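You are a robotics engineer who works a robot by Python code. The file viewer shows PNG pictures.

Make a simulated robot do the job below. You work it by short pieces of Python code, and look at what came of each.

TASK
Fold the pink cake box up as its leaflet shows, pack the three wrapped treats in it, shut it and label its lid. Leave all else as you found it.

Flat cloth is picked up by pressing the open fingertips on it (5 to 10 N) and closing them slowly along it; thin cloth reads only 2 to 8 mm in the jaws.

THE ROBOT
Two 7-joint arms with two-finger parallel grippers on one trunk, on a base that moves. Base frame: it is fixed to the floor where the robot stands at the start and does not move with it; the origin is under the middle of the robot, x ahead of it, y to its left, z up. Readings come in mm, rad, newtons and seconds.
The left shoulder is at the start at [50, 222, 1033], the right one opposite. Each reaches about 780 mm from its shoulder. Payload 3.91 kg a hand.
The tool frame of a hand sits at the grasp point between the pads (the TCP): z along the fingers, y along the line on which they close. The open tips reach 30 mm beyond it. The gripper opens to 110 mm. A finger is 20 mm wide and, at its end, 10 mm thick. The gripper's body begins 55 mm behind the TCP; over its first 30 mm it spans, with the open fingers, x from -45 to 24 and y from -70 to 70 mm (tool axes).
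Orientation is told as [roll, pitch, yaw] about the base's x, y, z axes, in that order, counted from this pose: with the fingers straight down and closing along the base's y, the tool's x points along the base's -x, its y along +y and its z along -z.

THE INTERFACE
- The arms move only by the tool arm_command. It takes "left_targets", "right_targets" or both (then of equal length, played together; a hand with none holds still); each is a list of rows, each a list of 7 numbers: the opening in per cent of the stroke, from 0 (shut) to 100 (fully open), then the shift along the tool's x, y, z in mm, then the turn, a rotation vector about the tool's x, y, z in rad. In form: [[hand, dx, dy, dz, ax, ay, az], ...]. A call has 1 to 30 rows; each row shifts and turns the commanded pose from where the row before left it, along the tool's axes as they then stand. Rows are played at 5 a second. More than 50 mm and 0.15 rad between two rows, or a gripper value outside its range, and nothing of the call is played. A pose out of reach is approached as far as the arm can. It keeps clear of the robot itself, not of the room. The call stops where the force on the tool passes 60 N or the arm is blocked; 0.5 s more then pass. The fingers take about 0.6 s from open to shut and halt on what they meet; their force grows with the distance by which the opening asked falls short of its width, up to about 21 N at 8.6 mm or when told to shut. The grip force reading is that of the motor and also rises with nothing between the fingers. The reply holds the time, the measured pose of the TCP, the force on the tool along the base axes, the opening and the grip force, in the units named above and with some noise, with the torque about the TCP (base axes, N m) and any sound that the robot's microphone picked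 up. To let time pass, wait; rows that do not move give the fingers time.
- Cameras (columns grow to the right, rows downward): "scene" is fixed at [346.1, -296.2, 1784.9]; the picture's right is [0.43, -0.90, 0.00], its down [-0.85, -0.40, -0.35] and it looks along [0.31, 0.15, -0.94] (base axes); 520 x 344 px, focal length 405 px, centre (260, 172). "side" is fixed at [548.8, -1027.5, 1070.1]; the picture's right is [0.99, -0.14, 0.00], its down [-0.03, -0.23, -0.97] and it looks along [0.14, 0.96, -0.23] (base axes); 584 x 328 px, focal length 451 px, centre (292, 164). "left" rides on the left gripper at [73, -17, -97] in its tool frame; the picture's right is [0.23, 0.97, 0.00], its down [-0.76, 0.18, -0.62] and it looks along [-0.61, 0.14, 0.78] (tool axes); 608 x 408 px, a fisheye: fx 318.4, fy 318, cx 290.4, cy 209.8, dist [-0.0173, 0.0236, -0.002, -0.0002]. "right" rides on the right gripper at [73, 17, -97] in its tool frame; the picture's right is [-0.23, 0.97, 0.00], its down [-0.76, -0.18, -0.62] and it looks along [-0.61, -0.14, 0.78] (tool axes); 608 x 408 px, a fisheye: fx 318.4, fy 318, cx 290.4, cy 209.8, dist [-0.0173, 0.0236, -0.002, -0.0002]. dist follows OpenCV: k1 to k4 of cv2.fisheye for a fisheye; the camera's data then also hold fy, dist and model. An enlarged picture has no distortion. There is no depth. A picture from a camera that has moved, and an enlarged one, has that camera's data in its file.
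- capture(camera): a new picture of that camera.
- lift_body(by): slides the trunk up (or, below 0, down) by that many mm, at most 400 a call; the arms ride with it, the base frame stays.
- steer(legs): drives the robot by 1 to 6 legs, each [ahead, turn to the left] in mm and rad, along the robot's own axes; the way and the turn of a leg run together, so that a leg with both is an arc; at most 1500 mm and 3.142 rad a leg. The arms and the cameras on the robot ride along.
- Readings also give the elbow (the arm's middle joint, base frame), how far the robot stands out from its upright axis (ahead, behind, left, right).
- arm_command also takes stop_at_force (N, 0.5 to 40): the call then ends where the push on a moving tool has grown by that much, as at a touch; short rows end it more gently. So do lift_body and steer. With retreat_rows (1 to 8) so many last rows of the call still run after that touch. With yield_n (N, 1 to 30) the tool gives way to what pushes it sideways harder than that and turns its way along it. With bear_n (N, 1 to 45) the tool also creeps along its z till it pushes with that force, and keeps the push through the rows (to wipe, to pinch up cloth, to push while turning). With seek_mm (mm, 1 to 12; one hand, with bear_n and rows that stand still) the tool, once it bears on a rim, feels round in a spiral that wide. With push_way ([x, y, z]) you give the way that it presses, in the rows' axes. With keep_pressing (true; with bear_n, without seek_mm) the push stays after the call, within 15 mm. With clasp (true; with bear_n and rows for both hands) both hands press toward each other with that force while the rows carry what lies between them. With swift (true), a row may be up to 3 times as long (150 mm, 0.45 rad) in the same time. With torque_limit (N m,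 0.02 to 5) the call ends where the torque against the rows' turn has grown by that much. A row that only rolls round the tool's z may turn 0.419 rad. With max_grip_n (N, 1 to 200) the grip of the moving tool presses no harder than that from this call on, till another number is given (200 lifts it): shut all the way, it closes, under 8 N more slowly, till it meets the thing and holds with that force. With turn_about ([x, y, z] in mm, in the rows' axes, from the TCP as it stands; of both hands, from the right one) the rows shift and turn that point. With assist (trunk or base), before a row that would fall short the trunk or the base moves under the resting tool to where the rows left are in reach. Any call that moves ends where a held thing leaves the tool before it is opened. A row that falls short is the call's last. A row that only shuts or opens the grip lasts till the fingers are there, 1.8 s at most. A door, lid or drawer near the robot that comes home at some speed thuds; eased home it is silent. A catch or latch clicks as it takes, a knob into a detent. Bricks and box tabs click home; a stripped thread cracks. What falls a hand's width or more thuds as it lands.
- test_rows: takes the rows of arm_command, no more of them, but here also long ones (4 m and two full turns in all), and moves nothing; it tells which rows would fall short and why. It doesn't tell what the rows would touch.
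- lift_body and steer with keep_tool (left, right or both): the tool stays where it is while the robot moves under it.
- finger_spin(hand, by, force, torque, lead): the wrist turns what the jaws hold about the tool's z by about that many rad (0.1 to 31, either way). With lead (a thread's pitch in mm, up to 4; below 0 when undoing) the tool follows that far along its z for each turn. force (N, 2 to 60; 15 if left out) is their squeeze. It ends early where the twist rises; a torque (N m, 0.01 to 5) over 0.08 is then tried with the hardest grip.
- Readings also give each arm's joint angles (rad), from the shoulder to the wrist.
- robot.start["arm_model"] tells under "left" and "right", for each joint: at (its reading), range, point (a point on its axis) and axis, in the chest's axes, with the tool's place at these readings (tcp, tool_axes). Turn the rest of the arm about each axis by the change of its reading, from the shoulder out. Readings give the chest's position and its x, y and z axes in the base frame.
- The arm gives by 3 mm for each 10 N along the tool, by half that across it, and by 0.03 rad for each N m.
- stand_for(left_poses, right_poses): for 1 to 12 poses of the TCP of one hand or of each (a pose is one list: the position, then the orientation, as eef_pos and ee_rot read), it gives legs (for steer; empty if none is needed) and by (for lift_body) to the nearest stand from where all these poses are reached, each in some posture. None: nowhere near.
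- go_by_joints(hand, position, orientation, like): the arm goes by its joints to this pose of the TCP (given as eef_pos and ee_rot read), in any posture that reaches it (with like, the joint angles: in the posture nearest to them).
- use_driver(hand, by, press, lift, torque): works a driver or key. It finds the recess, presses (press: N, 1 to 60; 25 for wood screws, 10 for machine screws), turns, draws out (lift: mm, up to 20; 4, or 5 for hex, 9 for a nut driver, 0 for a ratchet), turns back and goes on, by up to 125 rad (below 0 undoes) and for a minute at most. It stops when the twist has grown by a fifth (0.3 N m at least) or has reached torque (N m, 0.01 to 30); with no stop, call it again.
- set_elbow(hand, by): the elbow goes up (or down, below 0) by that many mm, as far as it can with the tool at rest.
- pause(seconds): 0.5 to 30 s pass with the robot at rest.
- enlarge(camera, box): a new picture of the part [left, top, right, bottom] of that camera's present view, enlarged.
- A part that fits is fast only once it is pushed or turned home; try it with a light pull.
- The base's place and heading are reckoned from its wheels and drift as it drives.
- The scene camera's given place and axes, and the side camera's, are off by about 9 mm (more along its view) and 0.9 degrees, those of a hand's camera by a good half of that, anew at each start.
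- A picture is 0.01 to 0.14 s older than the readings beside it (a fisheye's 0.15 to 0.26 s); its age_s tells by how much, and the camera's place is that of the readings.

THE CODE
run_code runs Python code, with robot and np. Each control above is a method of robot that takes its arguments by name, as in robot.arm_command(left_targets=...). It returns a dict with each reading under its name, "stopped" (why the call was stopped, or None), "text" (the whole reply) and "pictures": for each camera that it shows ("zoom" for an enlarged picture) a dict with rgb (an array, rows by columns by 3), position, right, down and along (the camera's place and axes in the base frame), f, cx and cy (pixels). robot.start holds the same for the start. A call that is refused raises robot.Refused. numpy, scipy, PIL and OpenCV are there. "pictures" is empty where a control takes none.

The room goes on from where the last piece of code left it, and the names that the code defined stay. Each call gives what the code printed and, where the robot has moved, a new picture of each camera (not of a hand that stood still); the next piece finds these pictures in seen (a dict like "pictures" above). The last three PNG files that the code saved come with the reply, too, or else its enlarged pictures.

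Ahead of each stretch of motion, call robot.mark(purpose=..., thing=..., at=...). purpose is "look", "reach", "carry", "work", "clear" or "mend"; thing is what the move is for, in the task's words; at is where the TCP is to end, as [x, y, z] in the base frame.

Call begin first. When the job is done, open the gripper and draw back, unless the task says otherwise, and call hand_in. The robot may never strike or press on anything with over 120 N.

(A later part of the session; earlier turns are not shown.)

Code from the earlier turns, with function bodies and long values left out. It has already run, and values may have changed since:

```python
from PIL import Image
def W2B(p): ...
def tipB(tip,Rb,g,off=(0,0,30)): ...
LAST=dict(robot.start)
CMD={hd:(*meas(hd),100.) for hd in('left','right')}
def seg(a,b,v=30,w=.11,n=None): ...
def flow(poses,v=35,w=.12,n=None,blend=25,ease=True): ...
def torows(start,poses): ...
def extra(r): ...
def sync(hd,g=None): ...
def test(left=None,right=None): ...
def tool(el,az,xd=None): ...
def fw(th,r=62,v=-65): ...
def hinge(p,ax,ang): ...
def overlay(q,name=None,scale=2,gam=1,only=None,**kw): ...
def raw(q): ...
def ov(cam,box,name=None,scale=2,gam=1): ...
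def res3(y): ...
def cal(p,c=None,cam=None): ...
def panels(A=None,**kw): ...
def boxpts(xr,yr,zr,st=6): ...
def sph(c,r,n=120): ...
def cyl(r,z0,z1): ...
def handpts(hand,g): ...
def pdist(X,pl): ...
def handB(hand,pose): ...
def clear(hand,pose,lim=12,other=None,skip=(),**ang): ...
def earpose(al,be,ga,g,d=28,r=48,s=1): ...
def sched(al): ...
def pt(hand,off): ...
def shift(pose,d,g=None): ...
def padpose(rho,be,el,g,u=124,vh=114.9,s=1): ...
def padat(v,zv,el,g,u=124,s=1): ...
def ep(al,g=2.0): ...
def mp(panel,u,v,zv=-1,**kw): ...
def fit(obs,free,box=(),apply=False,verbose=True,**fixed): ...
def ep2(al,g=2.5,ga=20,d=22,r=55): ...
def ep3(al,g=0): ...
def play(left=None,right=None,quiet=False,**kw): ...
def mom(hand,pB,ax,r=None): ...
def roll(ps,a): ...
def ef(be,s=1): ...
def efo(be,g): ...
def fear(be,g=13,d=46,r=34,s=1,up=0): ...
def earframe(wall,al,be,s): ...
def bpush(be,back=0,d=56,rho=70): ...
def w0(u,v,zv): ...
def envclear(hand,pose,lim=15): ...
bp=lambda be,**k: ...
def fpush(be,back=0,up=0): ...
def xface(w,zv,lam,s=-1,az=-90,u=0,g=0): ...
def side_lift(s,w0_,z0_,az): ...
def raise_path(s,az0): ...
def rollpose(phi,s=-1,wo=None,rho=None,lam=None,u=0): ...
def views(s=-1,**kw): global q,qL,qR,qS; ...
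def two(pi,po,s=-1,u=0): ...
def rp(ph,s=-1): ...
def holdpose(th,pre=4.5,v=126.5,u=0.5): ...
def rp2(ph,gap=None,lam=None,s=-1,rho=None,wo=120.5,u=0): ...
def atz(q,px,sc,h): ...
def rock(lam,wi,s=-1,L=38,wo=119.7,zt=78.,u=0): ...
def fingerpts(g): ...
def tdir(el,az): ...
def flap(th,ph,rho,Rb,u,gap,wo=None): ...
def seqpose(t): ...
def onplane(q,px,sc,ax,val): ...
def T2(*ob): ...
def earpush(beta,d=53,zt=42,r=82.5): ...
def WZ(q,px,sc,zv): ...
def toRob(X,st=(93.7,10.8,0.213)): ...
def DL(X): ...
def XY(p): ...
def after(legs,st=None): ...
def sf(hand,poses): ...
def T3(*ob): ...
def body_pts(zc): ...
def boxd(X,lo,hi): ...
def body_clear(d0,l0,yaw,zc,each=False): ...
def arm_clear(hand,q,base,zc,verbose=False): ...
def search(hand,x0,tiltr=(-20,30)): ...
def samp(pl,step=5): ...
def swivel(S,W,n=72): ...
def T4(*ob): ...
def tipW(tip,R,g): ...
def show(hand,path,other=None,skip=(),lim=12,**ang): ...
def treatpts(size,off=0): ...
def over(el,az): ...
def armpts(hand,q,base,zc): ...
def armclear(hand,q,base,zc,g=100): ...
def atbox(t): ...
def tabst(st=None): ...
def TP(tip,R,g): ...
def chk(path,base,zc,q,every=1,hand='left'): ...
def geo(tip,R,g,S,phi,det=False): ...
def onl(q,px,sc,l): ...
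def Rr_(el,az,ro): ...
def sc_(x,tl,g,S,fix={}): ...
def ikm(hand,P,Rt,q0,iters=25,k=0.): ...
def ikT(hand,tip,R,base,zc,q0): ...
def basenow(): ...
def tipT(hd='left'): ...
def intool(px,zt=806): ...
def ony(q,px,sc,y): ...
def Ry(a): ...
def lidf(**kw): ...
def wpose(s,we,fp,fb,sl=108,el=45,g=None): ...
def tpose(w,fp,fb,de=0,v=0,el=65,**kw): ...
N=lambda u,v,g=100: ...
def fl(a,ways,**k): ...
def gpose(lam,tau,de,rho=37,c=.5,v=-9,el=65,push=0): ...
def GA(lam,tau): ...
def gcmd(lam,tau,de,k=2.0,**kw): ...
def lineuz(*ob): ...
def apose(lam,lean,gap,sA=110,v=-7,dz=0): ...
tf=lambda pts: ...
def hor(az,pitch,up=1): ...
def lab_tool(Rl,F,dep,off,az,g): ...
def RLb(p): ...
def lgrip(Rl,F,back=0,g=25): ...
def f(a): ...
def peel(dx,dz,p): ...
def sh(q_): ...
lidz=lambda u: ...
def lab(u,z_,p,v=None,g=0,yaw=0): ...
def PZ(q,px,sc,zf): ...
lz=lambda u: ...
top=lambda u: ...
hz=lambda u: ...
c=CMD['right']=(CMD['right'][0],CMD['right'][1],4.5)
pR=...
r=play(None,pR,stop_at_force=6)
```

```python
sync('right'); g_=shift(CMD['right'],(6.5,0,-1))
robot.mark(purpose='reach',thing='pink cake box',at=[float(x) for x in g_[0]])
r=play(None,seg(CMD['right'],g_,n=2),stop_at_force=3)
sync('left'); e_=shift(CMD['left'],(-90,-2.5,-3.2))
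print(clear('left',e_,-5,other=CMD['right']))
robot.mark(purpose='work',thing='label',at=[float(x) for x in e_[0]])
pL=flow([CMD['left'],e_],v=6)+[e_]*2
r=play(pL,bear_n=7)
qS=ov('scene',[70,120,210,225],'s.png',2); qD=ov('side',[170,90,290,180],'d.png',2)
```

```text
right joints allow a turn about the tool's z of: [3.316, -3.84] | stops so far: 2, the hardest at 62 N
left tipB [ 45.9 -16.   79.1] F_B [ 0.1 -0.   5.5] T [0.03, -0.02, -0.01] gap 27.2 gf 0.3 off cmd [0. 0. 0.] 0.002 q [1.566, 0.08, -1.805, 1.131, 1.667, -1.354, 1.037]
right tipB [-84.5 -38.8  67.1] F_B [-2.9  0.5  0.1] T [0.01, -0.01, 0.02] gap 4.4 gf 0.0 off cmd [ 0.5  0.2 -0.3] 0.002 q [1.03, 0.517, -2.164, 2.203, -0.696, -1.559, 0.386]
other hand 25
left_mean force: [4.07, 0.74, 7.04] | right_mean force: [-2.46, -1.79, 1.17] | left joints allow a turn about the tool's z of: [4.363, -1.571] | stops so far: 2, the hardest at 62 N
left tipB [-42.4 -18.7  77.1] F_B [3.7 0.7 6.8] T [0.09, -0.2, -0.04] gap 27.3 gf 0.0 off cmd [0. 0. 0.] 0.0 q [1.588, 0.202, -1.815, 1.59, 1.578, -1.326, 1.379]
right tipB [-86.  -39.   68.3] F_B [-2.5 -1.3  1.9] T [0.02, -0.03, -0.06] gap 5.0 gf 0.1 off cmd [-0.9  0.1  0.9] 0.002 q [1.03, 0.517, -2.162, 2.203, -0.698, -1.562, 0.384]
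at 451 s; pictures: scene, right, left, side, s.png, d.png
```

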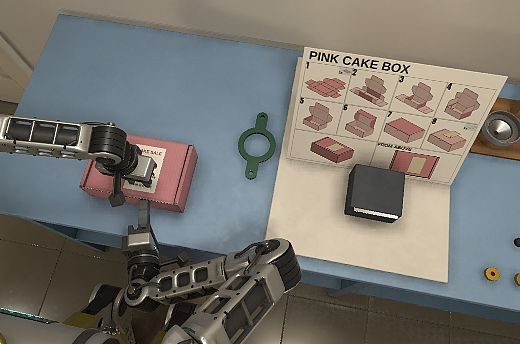

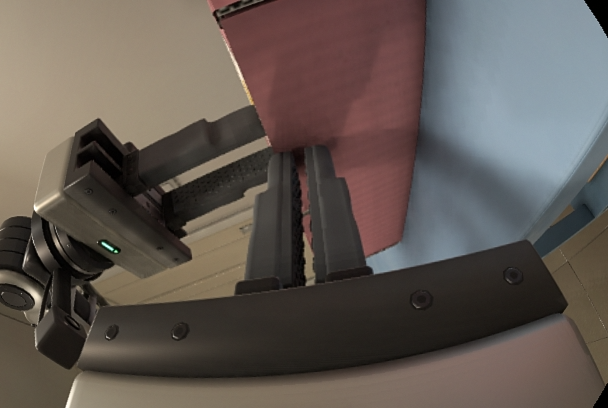

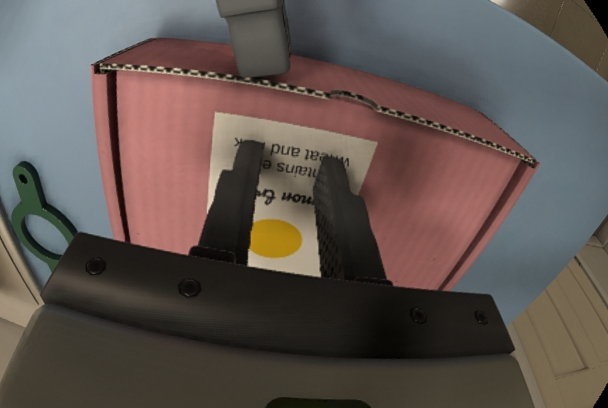

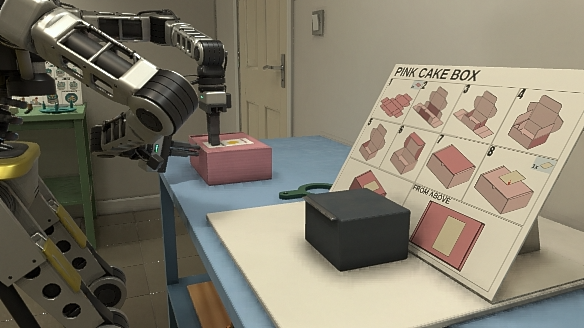

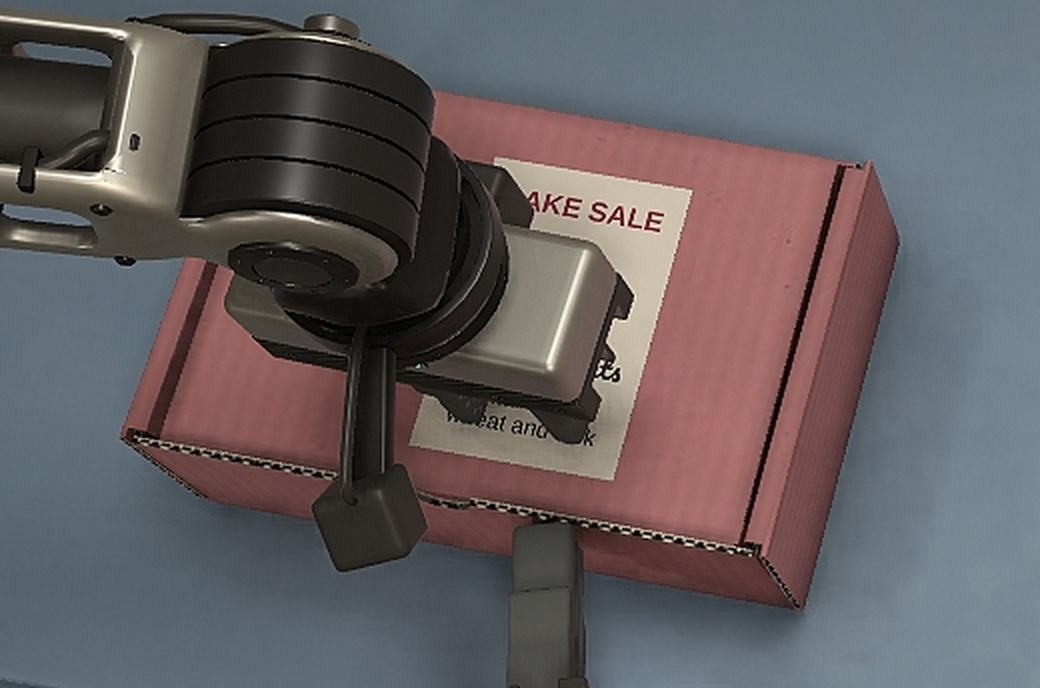

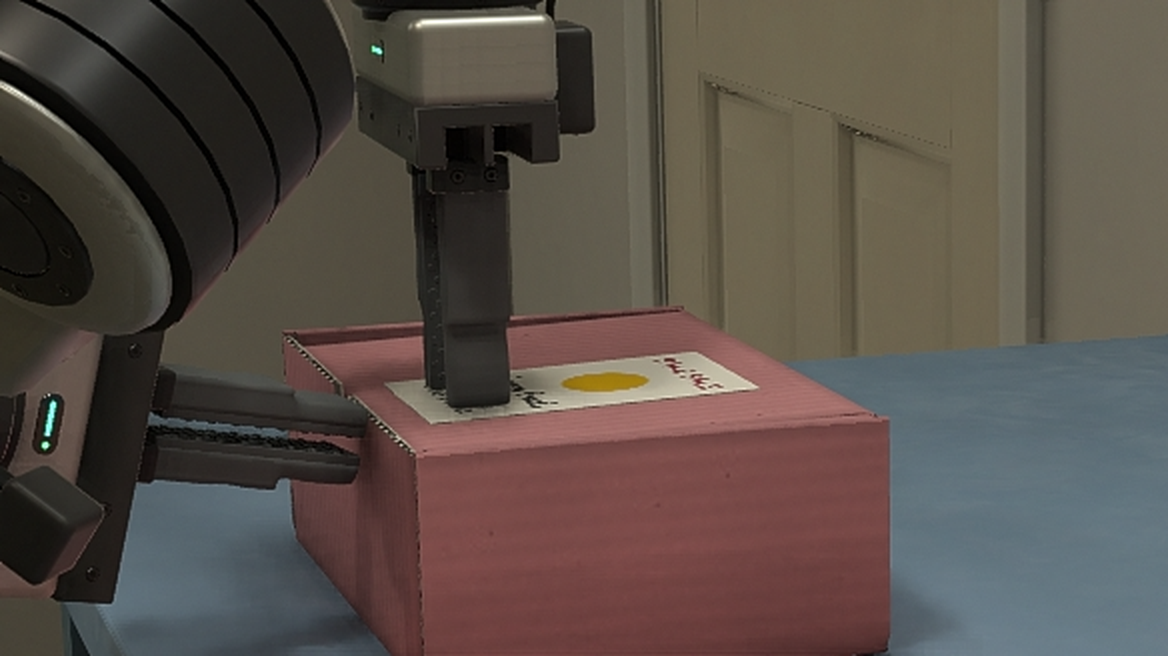

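```python
sync('left'); sync('right')
cl,cr=CMD['left'],CMD['right']
pL=flow([cl,shift(cl,(0,0,35),g=25),tipB((-30,110,230),tool(90,0),100)],v=28,blend=25)
pR=flow([cr,shift(cr,(-16,0,0),g=4.5),lab(-112,115,20,v=-75,g=25),lab(-110,200,30,v=-150,g=100)],v=25,blend=12)
n=max(len(pL),len(pR))
pL=flow([cl,shift(cl,(0,0,35),g=25),tipB((-30,110,230),tool(90,0),100)],v=28,blend=25,n=n)
pR=flow([cr,shift(cr,(-16,0,0),g=4.5),lab(-112,115,20,v=-75,g=25),lab(-110,200,30,v=-150,g=100)],v=25,blend=12,n=n)
test(pL,pR)
for a,b in zip(pL,pR): print(W2B(a[0]+30*a[1][:,2]).round(0),W2B(b[0]+30*b[1][:,2]).round(0), clear('right',b,15,other=a),'|',clear('left',a,12))
print(chk(pR,*basenow(),LAST['right_joint angles'],2,'right')); print(chk(pL,*basenow(),LAST['left_joint angles'],2,'left'))
```

```text
left 9 every row is in reach
right 9 right hand would fall short: row 4, 5, 6, 7, 8, 9 (row 4: joint 4 at its end (1 is at the shoulder); short by 4.0 mm and 0.0 rad; the last pose is in reach with the trunk moved by -250.0 mm; with assist the robot looks for a place from which the rows are in reach)
[-42. -19.  90.] [-98. -39.  69.] f-/front 12 | 
[-42. -13. 115.] [-106.  -52.   86.]  | 
[-40.   5. 134.] [-110.  -66.  104.]  | 
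[-38.  24. 151.] [-112.  -81.  122.]  | 
[-36.  43. 169.] [-111.  -96.  139.]  | 
[-35.  62. 186.] [-111. -112.  156.]  | 
[-33.  81. 204.] [-111. -127.  174.]  | 
[-31. 100. 221.] [-110. -142.  191.]  | 
[-30. 110. 230.] [-110. -150.  200.]  | 
[470. -58. 851.] 4 [ 1.01  0.51 -2.18  2.23 -0.72 -1.6   0.37] 0.0 0.29 elb [ 376. -383.  994.] wr [ 269. -131.  901.] 295 {'body/board': 13, 'cam/board': 46, 'neck/board': 47}
[458. -84. 885.] 20 [ 1.09  0.64 -2.17  2.43 -0.64 -1.6   0.32] 0.0 0.08 elb [ 371. -415. 1020.] wr [ 261. -158.  949.] 241 {'body/board': 54, 'cam/board': 88, 'neck/board': 90}
[ 456. -114.  921.] 46 [ 1.22  0.81 -2.16  2.51 -0.5  -1.52  0.29] 35.7 0.0 elb [ 354. -456. 1060.] wr [ 284. -189.  978.] 219 {'body/board': 77, 'neck/board': 115, 'cam/board': 117}
[ 456. -145.  956.] 77 [ 1.42  1.11 -2.13  2.51 -0.28 -1.32  0.23] 106.1 0.0 elb [ 299. -510. 1113.] wr [ 327. -242. 1009.] 219 {'body/board': 103, 'neck/board': 141, 'cam/board': 149}
[ 457. -168.  982.] 100 [ 1.6   1.44 -2.09  2.51  0.   -1.09  0.07] 159.6 0.0 elb [ 211. -543. 1137.] wr [ 346. -303. 1050.] 219 {'body/board': 137, 'neck/board': 177, 'cam/board': 184}
(array([ 1.604,  1.437, -2.089,  2.513,  0.003, -1.091,  0.073]), 13)
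[526. -38. 872.] 25 [ 1.61  0.21 -1.8   1.61  1.6  -1.35  1.38] 0.0 0.61 elb [ 455.  236. 1154.] wr [ 524.  -38. 1092.] 436 {'f+/box': 108, 'body/box': 116, 'f-/box': 143}
[528. -14. 915.] 39 [ 1.69  0.3  -1.75  1.67  1.67 -1.42  1.35] 0.0 0.59 elb [ 449.  261. 1177.] wr [ 527.  -14. 1135.] 423 {'f+/box': 99, 'f-/box': 140, 'body/box': 148}
[533.  24. 950.] 61 [ 1.76  0.42 -1.71  1.73  1.72 -1.48  1.29] 0.0 0.53 elb [ 436.  295. 1194.] wr [ 532.   24. 1170.] 410 {'f+/box': 105, 'f-/box': 139, 'body/box': 178}
[537.  62. 986.] 83 [ 1.82  0.53 -1.68  1.76  1.78 -1.55  1.21] 0.0 0.46 elb [ 419.  326. 1208.] wr [ 536.   62. 1206.] 404 {'f+/box': 136, 'f-/box': 151, 'body/box': 175}
[ 540.   91. 1012.] 100 [ 1.86  0.61 -1.66  1.76  1.82 -1.6   1.14] 0.0 0.4 elb [ 406.  346. 1217.] wr [ 540.   91. 1232.] 404 {'f+/box': 161, 'f-/box': 167, 'body/box': 174}
(array([ 1.862,  0.607, -1.659,  1.762,  1.82 , -1.604,  1.142]), 97)
at 451 s; pictures: scene, side
```

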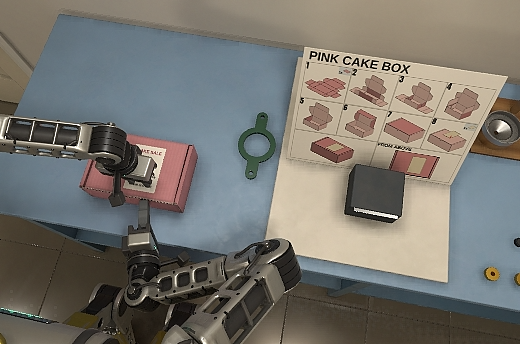

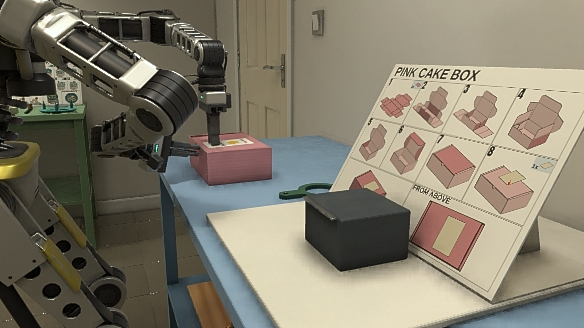

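```python
WL=[cl,shift(cl,(0,0,35),g=25),tipB((-15,120,230),tool(90,0),100)]
WR=[cr,lab(-98,70,17,v=-39,g=4.5),lab(-97,105,32,v=-44,g=10),lab(-75,170,56,v=-85,g=55),lab(-60,220,68,v=-130,g=100)]
pR=flow(WR,v=25,w=.11,blend=12); pL=flow(WL,v=28,blend=25)
test(pL,pR); pLL=pL+[pL[-1]]*(len(pR)-len(pL))
for a,b in zip(pLL,pR): print(W2B(a[0]+30*a[1][:,2]).round(0),W2B(b[0]+30*b[1][:,2]).round(0), clear('right',b,15,other=a),'|',clear('left',a,12))
print(chk(pR,*basenow(),LAST['right_joint angles'],1,'right'))
```

```text
left 9 every row is in reach
right 11 every row is in reach
[-42. -19.  91.] [-96. -39.  72.] f+/front 14, f-/front 11 | 
[-41. -12. 116.] [-97. -41.  84.]  | 
[-37.   8. 135.] [-97. -43.  98.]  | 
[-33.  28. 152.] [-94. -50. 114.]  | 
[-29.  49. 169.] [-88. -60. 130.]  | 
[-25.  69. 187.] [-83. -70. 146.]  | 
[-21.  89. 204.] [-77. -80. 162.]  | 
[-17. 110. 221.] [-72. -93. 179.]  | 
[-15. 120. 230.] [ -67. -108.  195.]  | 
[-15. 120. 230.] [ -62. -123.  212.]  | 
[-15. 120. 230.] [ -60. -130.  220.]  | 
[472. -57. 853.] 5 [ 1.03  0.52 -2.15  2.26 -0.66 -1.58  0.36] 0.0 0.26 elb [ 378. -385.  998.] wr [ 273. -131.  912.] 287 {'body/board': 19, 'cam/board': 53, 'neck/board': 55}
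[471. -59. 866.] 7 [ 1.08  0.56 -2.09  2.35 -0.49 -1.56  0.33] 0.0 0.16 elb [ 381. -394. 1013.] wr [ 279. -133.  945.] 262 {'body/board': 42, 'cam/board': 77, 'neck/board': 81}
[471. -61. 880.] 9 [ 1.14  0.59 -2.02  2.43 -0.3  -1.53  0.31] 0.0 0.08 elb [ 385. -402. 1029.] wr [ 288. -135.  979.] 242 {'body/board': 66, 'cam/board': 101, 'neck/board': 107}
[474. -68. 895.] 16 [ 1.21  0.64 -1.93  2.49 -0.08 -1.48  0.29] 0.0 0.02 elb [ 386. -415. 1052.] wr [ 303. -141. 1012.] 226 {'body/board': 91, 'cam/board': 126, 'neck/board': 133}
[480. -78. 911.] 27 [ 1.31  0.71 -1.84  2.51  0.17 -1.39  0.26] 3.6 0.0 elb [ 383. -432. 1078.] wr [ 324. -152. 1044.] 219 {'body/board': 116, 'cam/board': 150, 'neck/board': 158}
[485. -88. 928.] 39 [ 1.41  0.78 -1.75  2.51  0.44 -1.31  0.2 ] 4.5 0.0 elb [ 376. -448. 1105.] wr [ 345. -162. 1076.] 219 {'body/board': 143, 'cam/board': 175, 'neck/board': 184}
[490. -99. 944.] 50 [ 1.5   0.84 -1.68  2.5   0.72 -1.23  0.12] 0.0 0.02 elb [ 367. -461. 1129.] wr [ 363. -173. 1108.] 224 {'body/board': 171, 'cam/board': 200, 'neck/board': 210}
[ 495. -111.  961.] 63 [ 1.58  0.9  -1.63  2.45  0.96 -1.18  0.01] 0.0 0.06 elb [ 354. -473. 1146.] wr [ 383. -186. 1134.] 235 {'body/board': 196, 'cam/board': 223, 'neck/board': 233}
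[ 500. -126.  977.] 78 [ 1.64  0.96 -1.59  2.4   1.17 -1.16 -0.11] 0.0 0.11 elb [ 341. -484. 1158.] wr [ 400. -201. 1158.] 248 {'body/board': 218, 'cam/board': 244, 'f-/box': 253}
[ 504. -141.  994.] 93 [ 1.69  1.   -1.55  2.34  1.36 -1.17 -0.24] 0.0 0.17 elb [ 331. -491. 1167.] wr [ 417. -216. 1181.] 265 {'body/board': 241, 'f-/box': 254, 'cam/board': 265}
[ 507. -149. 1002.] 100 [ 1.71  1.02 -1.54  2.3   1.45 -1.19 -0.3 ] 0.0 0.21 elb [ 327. -494. 1170.] wr [ 426. -223. 1192.] 275 {'body/board': 253, 'f-/box': 255, 'cam/board': 275}
(array([ 1.71 ,  1.016, -1.535,  2.304,  1.446, -1.189, -0.297]), 19)
at 451 s; pictures: scene, side
```

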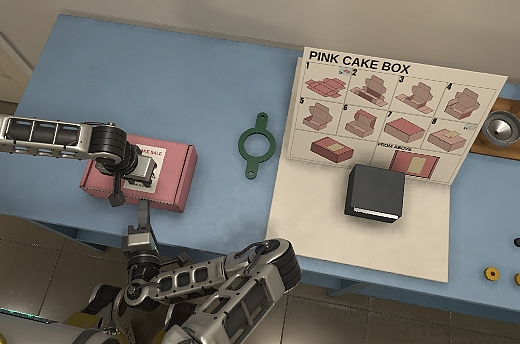

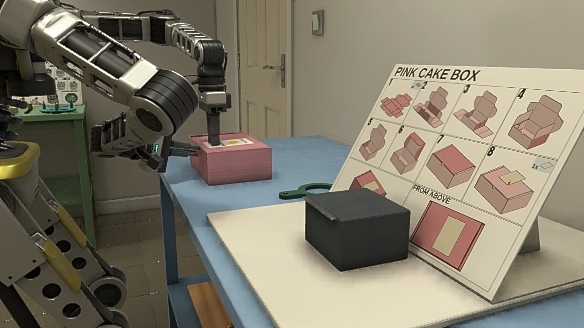

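```python
WR=[cr,lab(-98,72,17,v=-39,g=4.5),lab(-90,110,32,v=-44,g=10),lab(-52,170,56,v=-85,g=55),lab(-48,220,68,v=-135,g=100)]
pR=flow(WR,v=25,w=.11,blend=12); pLL=pL+[pL[-1]]*(len(pR)-len(pL))
txt=robot.test_rows(right_targets=torows(CMD['right'],pR))['text']; print(txt)
cs=[clear('right',b,8,other=a) for a,b in zip(pLL,pR)]; print(cs)
if 'every row' in txt and not any(cs):
    robot.mark(purpose='clear',thing='pink cake box',at=[float(x) for x in pR[-1][0]])
    r=play(pL,pR)
    qS=ov('scene',[70,120,210,225],'s.png',2); qD=ov('side',[170,110,290,200],'d.png',2)
```

```text
every row is in reach
['', '', '', '', '', '', '', '', '', '', '']
left joints allow a turn about the tool's z of: [4.014, -1.92] | right joints allow a turn about the tool's z of: [3.316, -2.618] | stops so far: 2, the hardest at 62 N
left tipB [-12.9 121.3 226.8] F_B [ 0.4 -0.2  0.2] T [0.0, 0.01, 0.01] gap 109.9 gf 0.0 off cmd [ 2.2  1.1 -3.2] 0.009 q [1.827, 0.604, -1.648, 1.693, 1.791, -1.621, 1.077]
right tipB [ -44.4 -135.1  219.5] F_B [ 0.6  0.8 -0.1] T [0.01, 0.03, 0.02] gap 109.5 gf 0.2 off cmd [ 3.7 -0.3 -0.5] 0.006 q [1.724, 1.016, -1.576, 2.251, 1.459, -1.154, -0.349]
at 453 s; pictures: scene, right, left, side, s.png, d.png
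```

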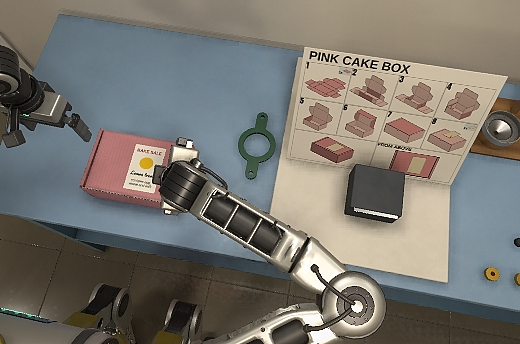

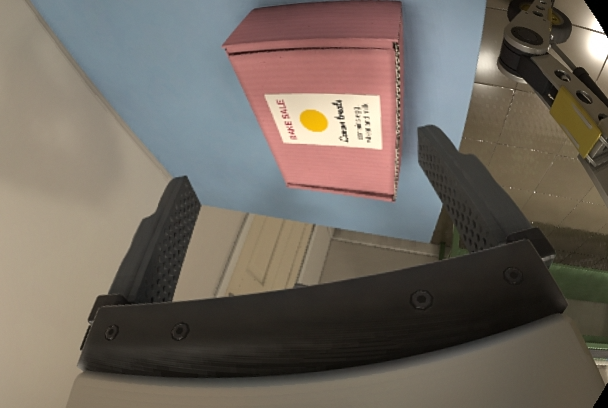

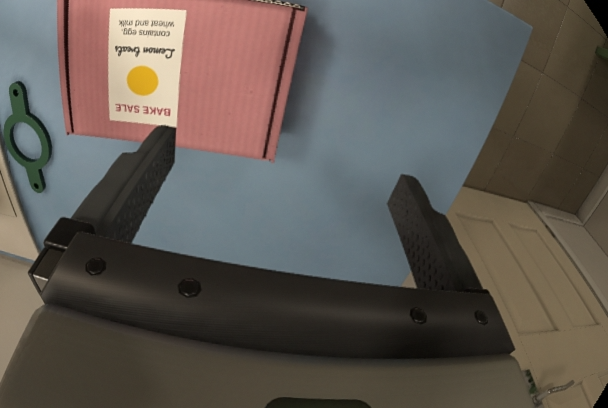

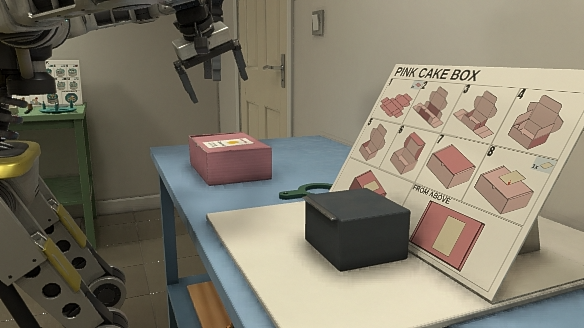

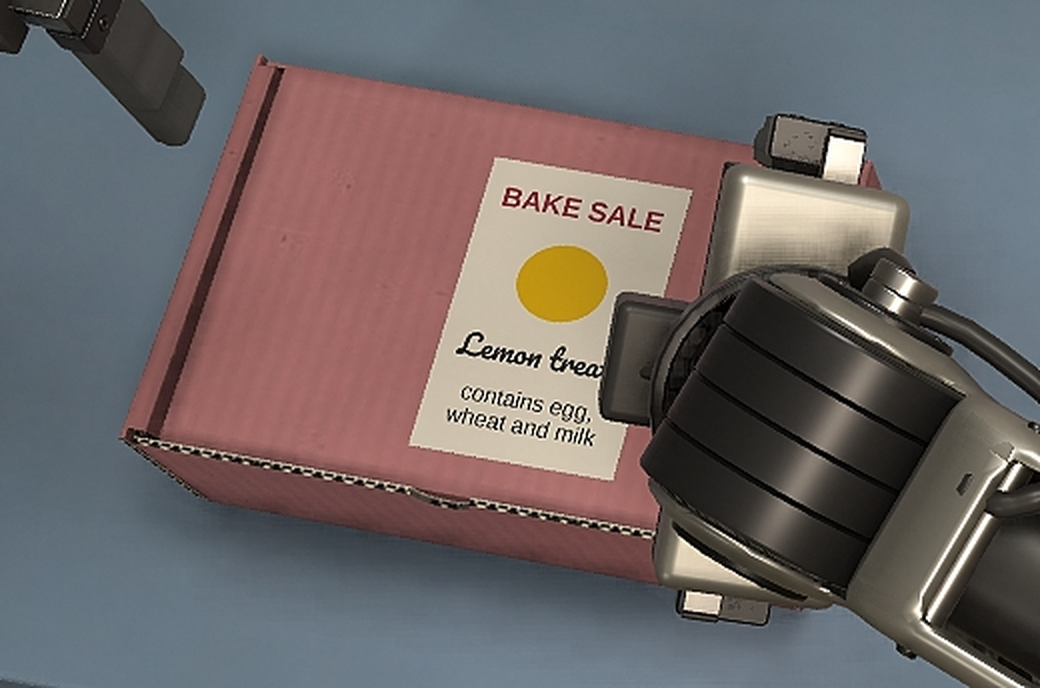

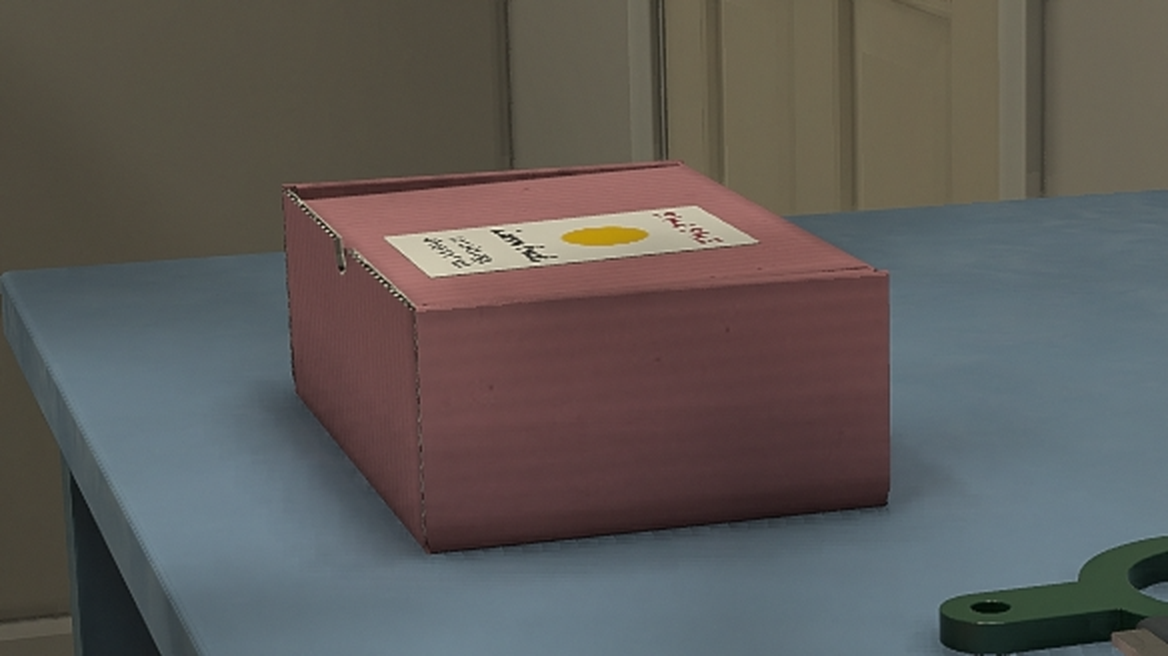

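```python
s0=robot.start['pictures']; s1={c:robot.capture(camera=c)['pictures'][c] for c in('scene','side')}
Image.fromarray(np.vstack([s0['scene']['rgb'],s1['scene']['rgb']])).resize((1040,1376),Image.LANCZOS).save('a.png')
Image.fromarray(np.vstack([s0['side']['rgb'],s1['side']['rgb']])).resize((1168,1312),Image.LANCZOS).save('b.png')
c=ov('right',[205,0,425,215],'c.png',2,gam=.8)
```

```text
at 453 s; pictures: a.png, b.png, c.png
```

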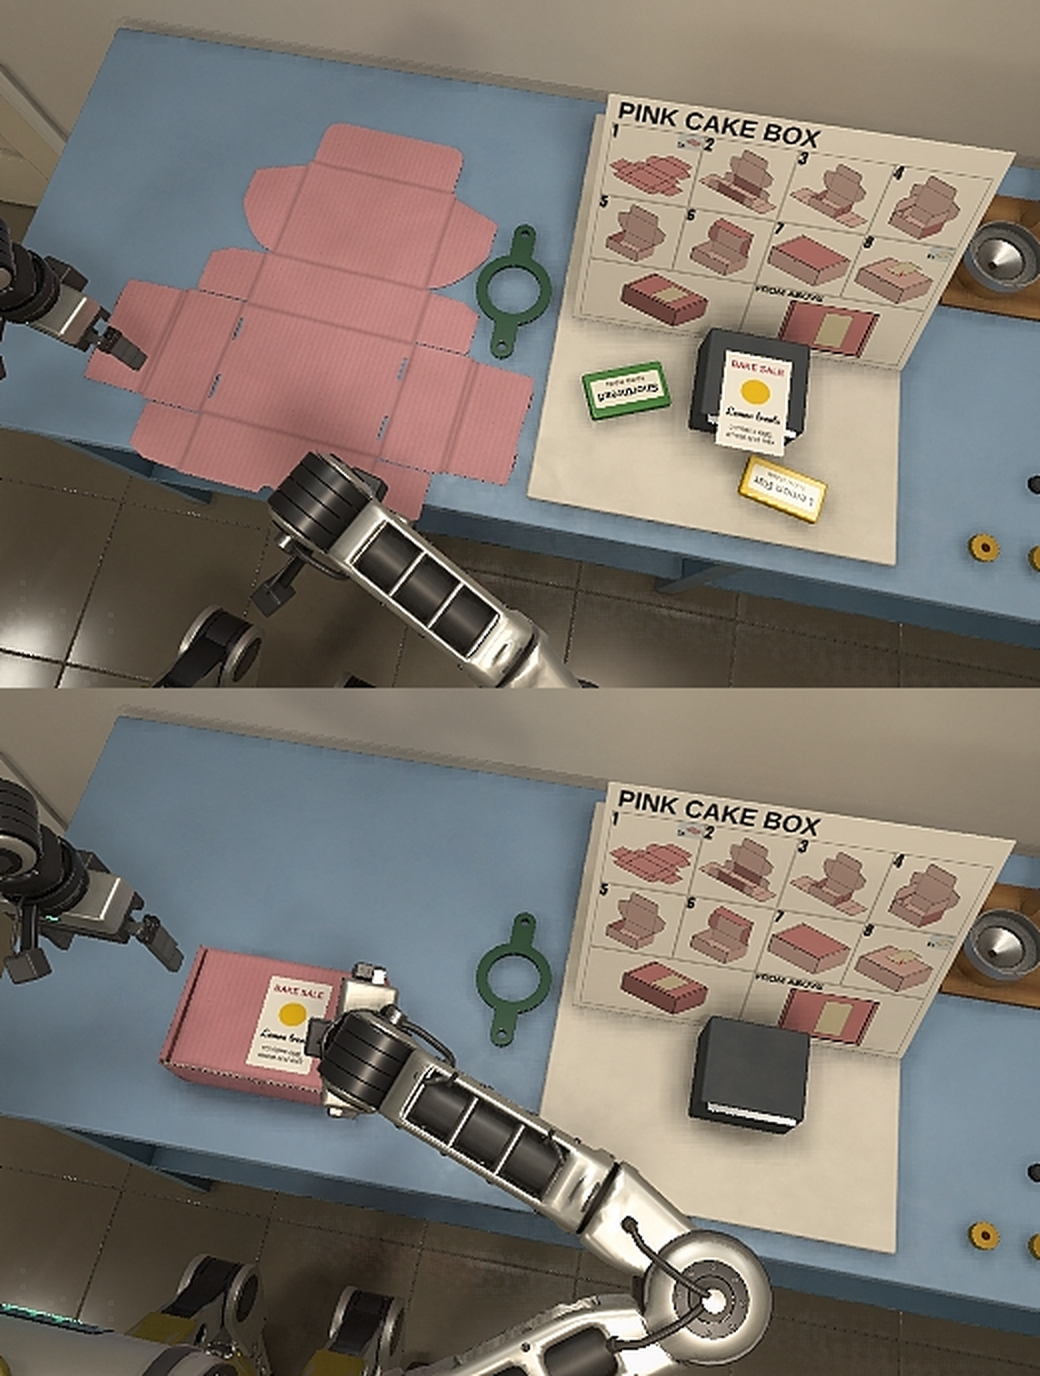

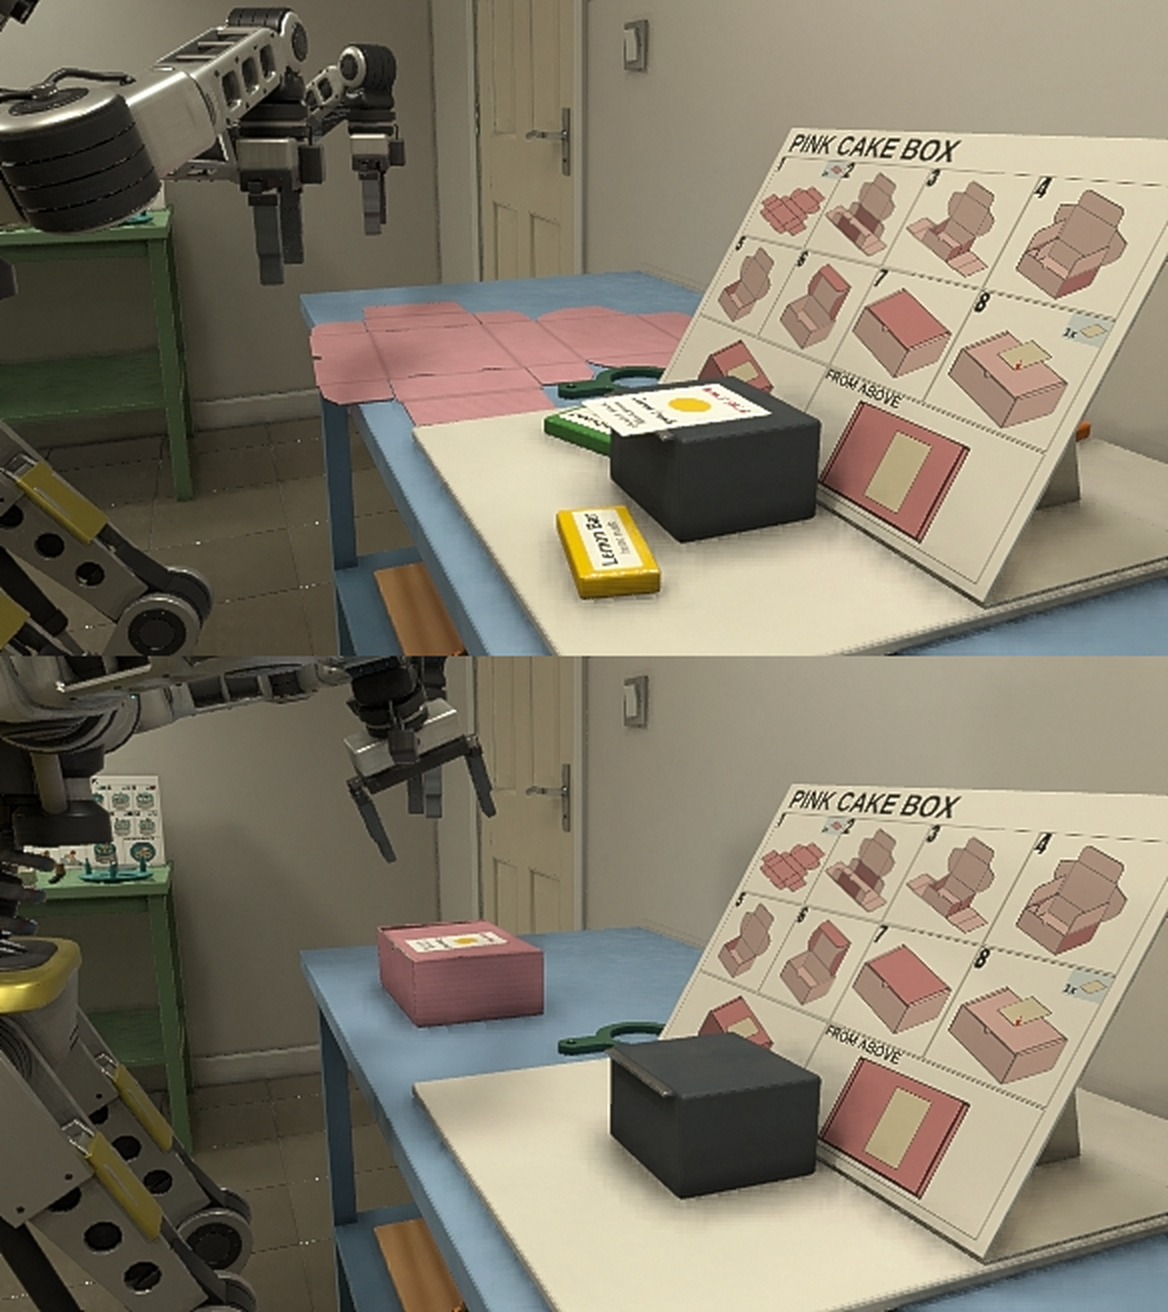

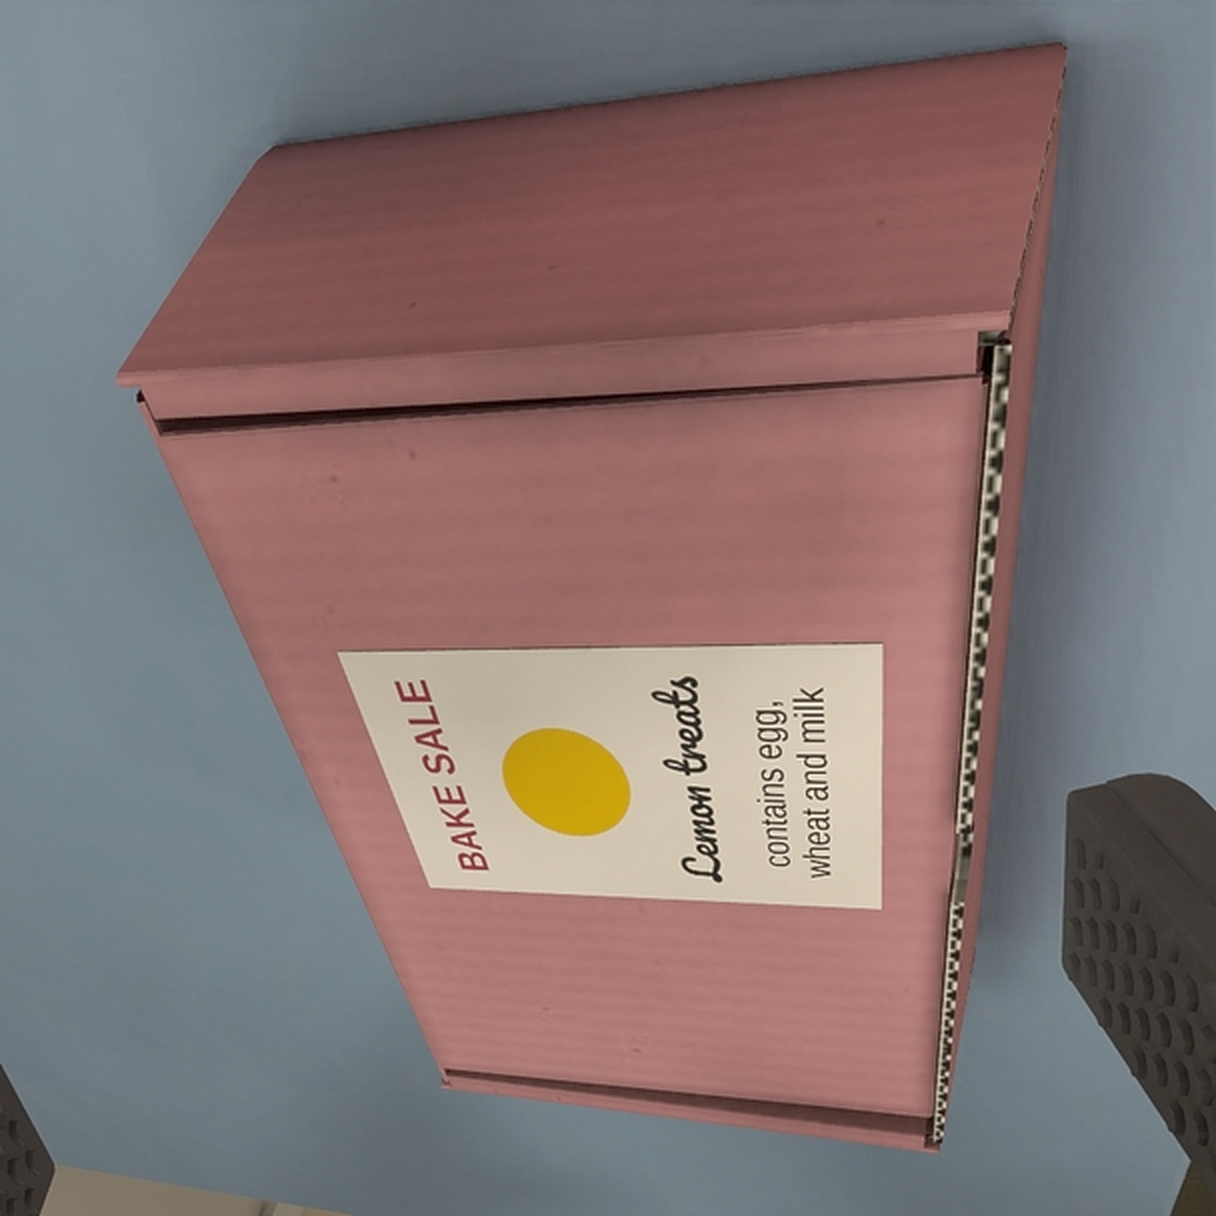

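Request:
hand_in()

```text
Handed in.
```

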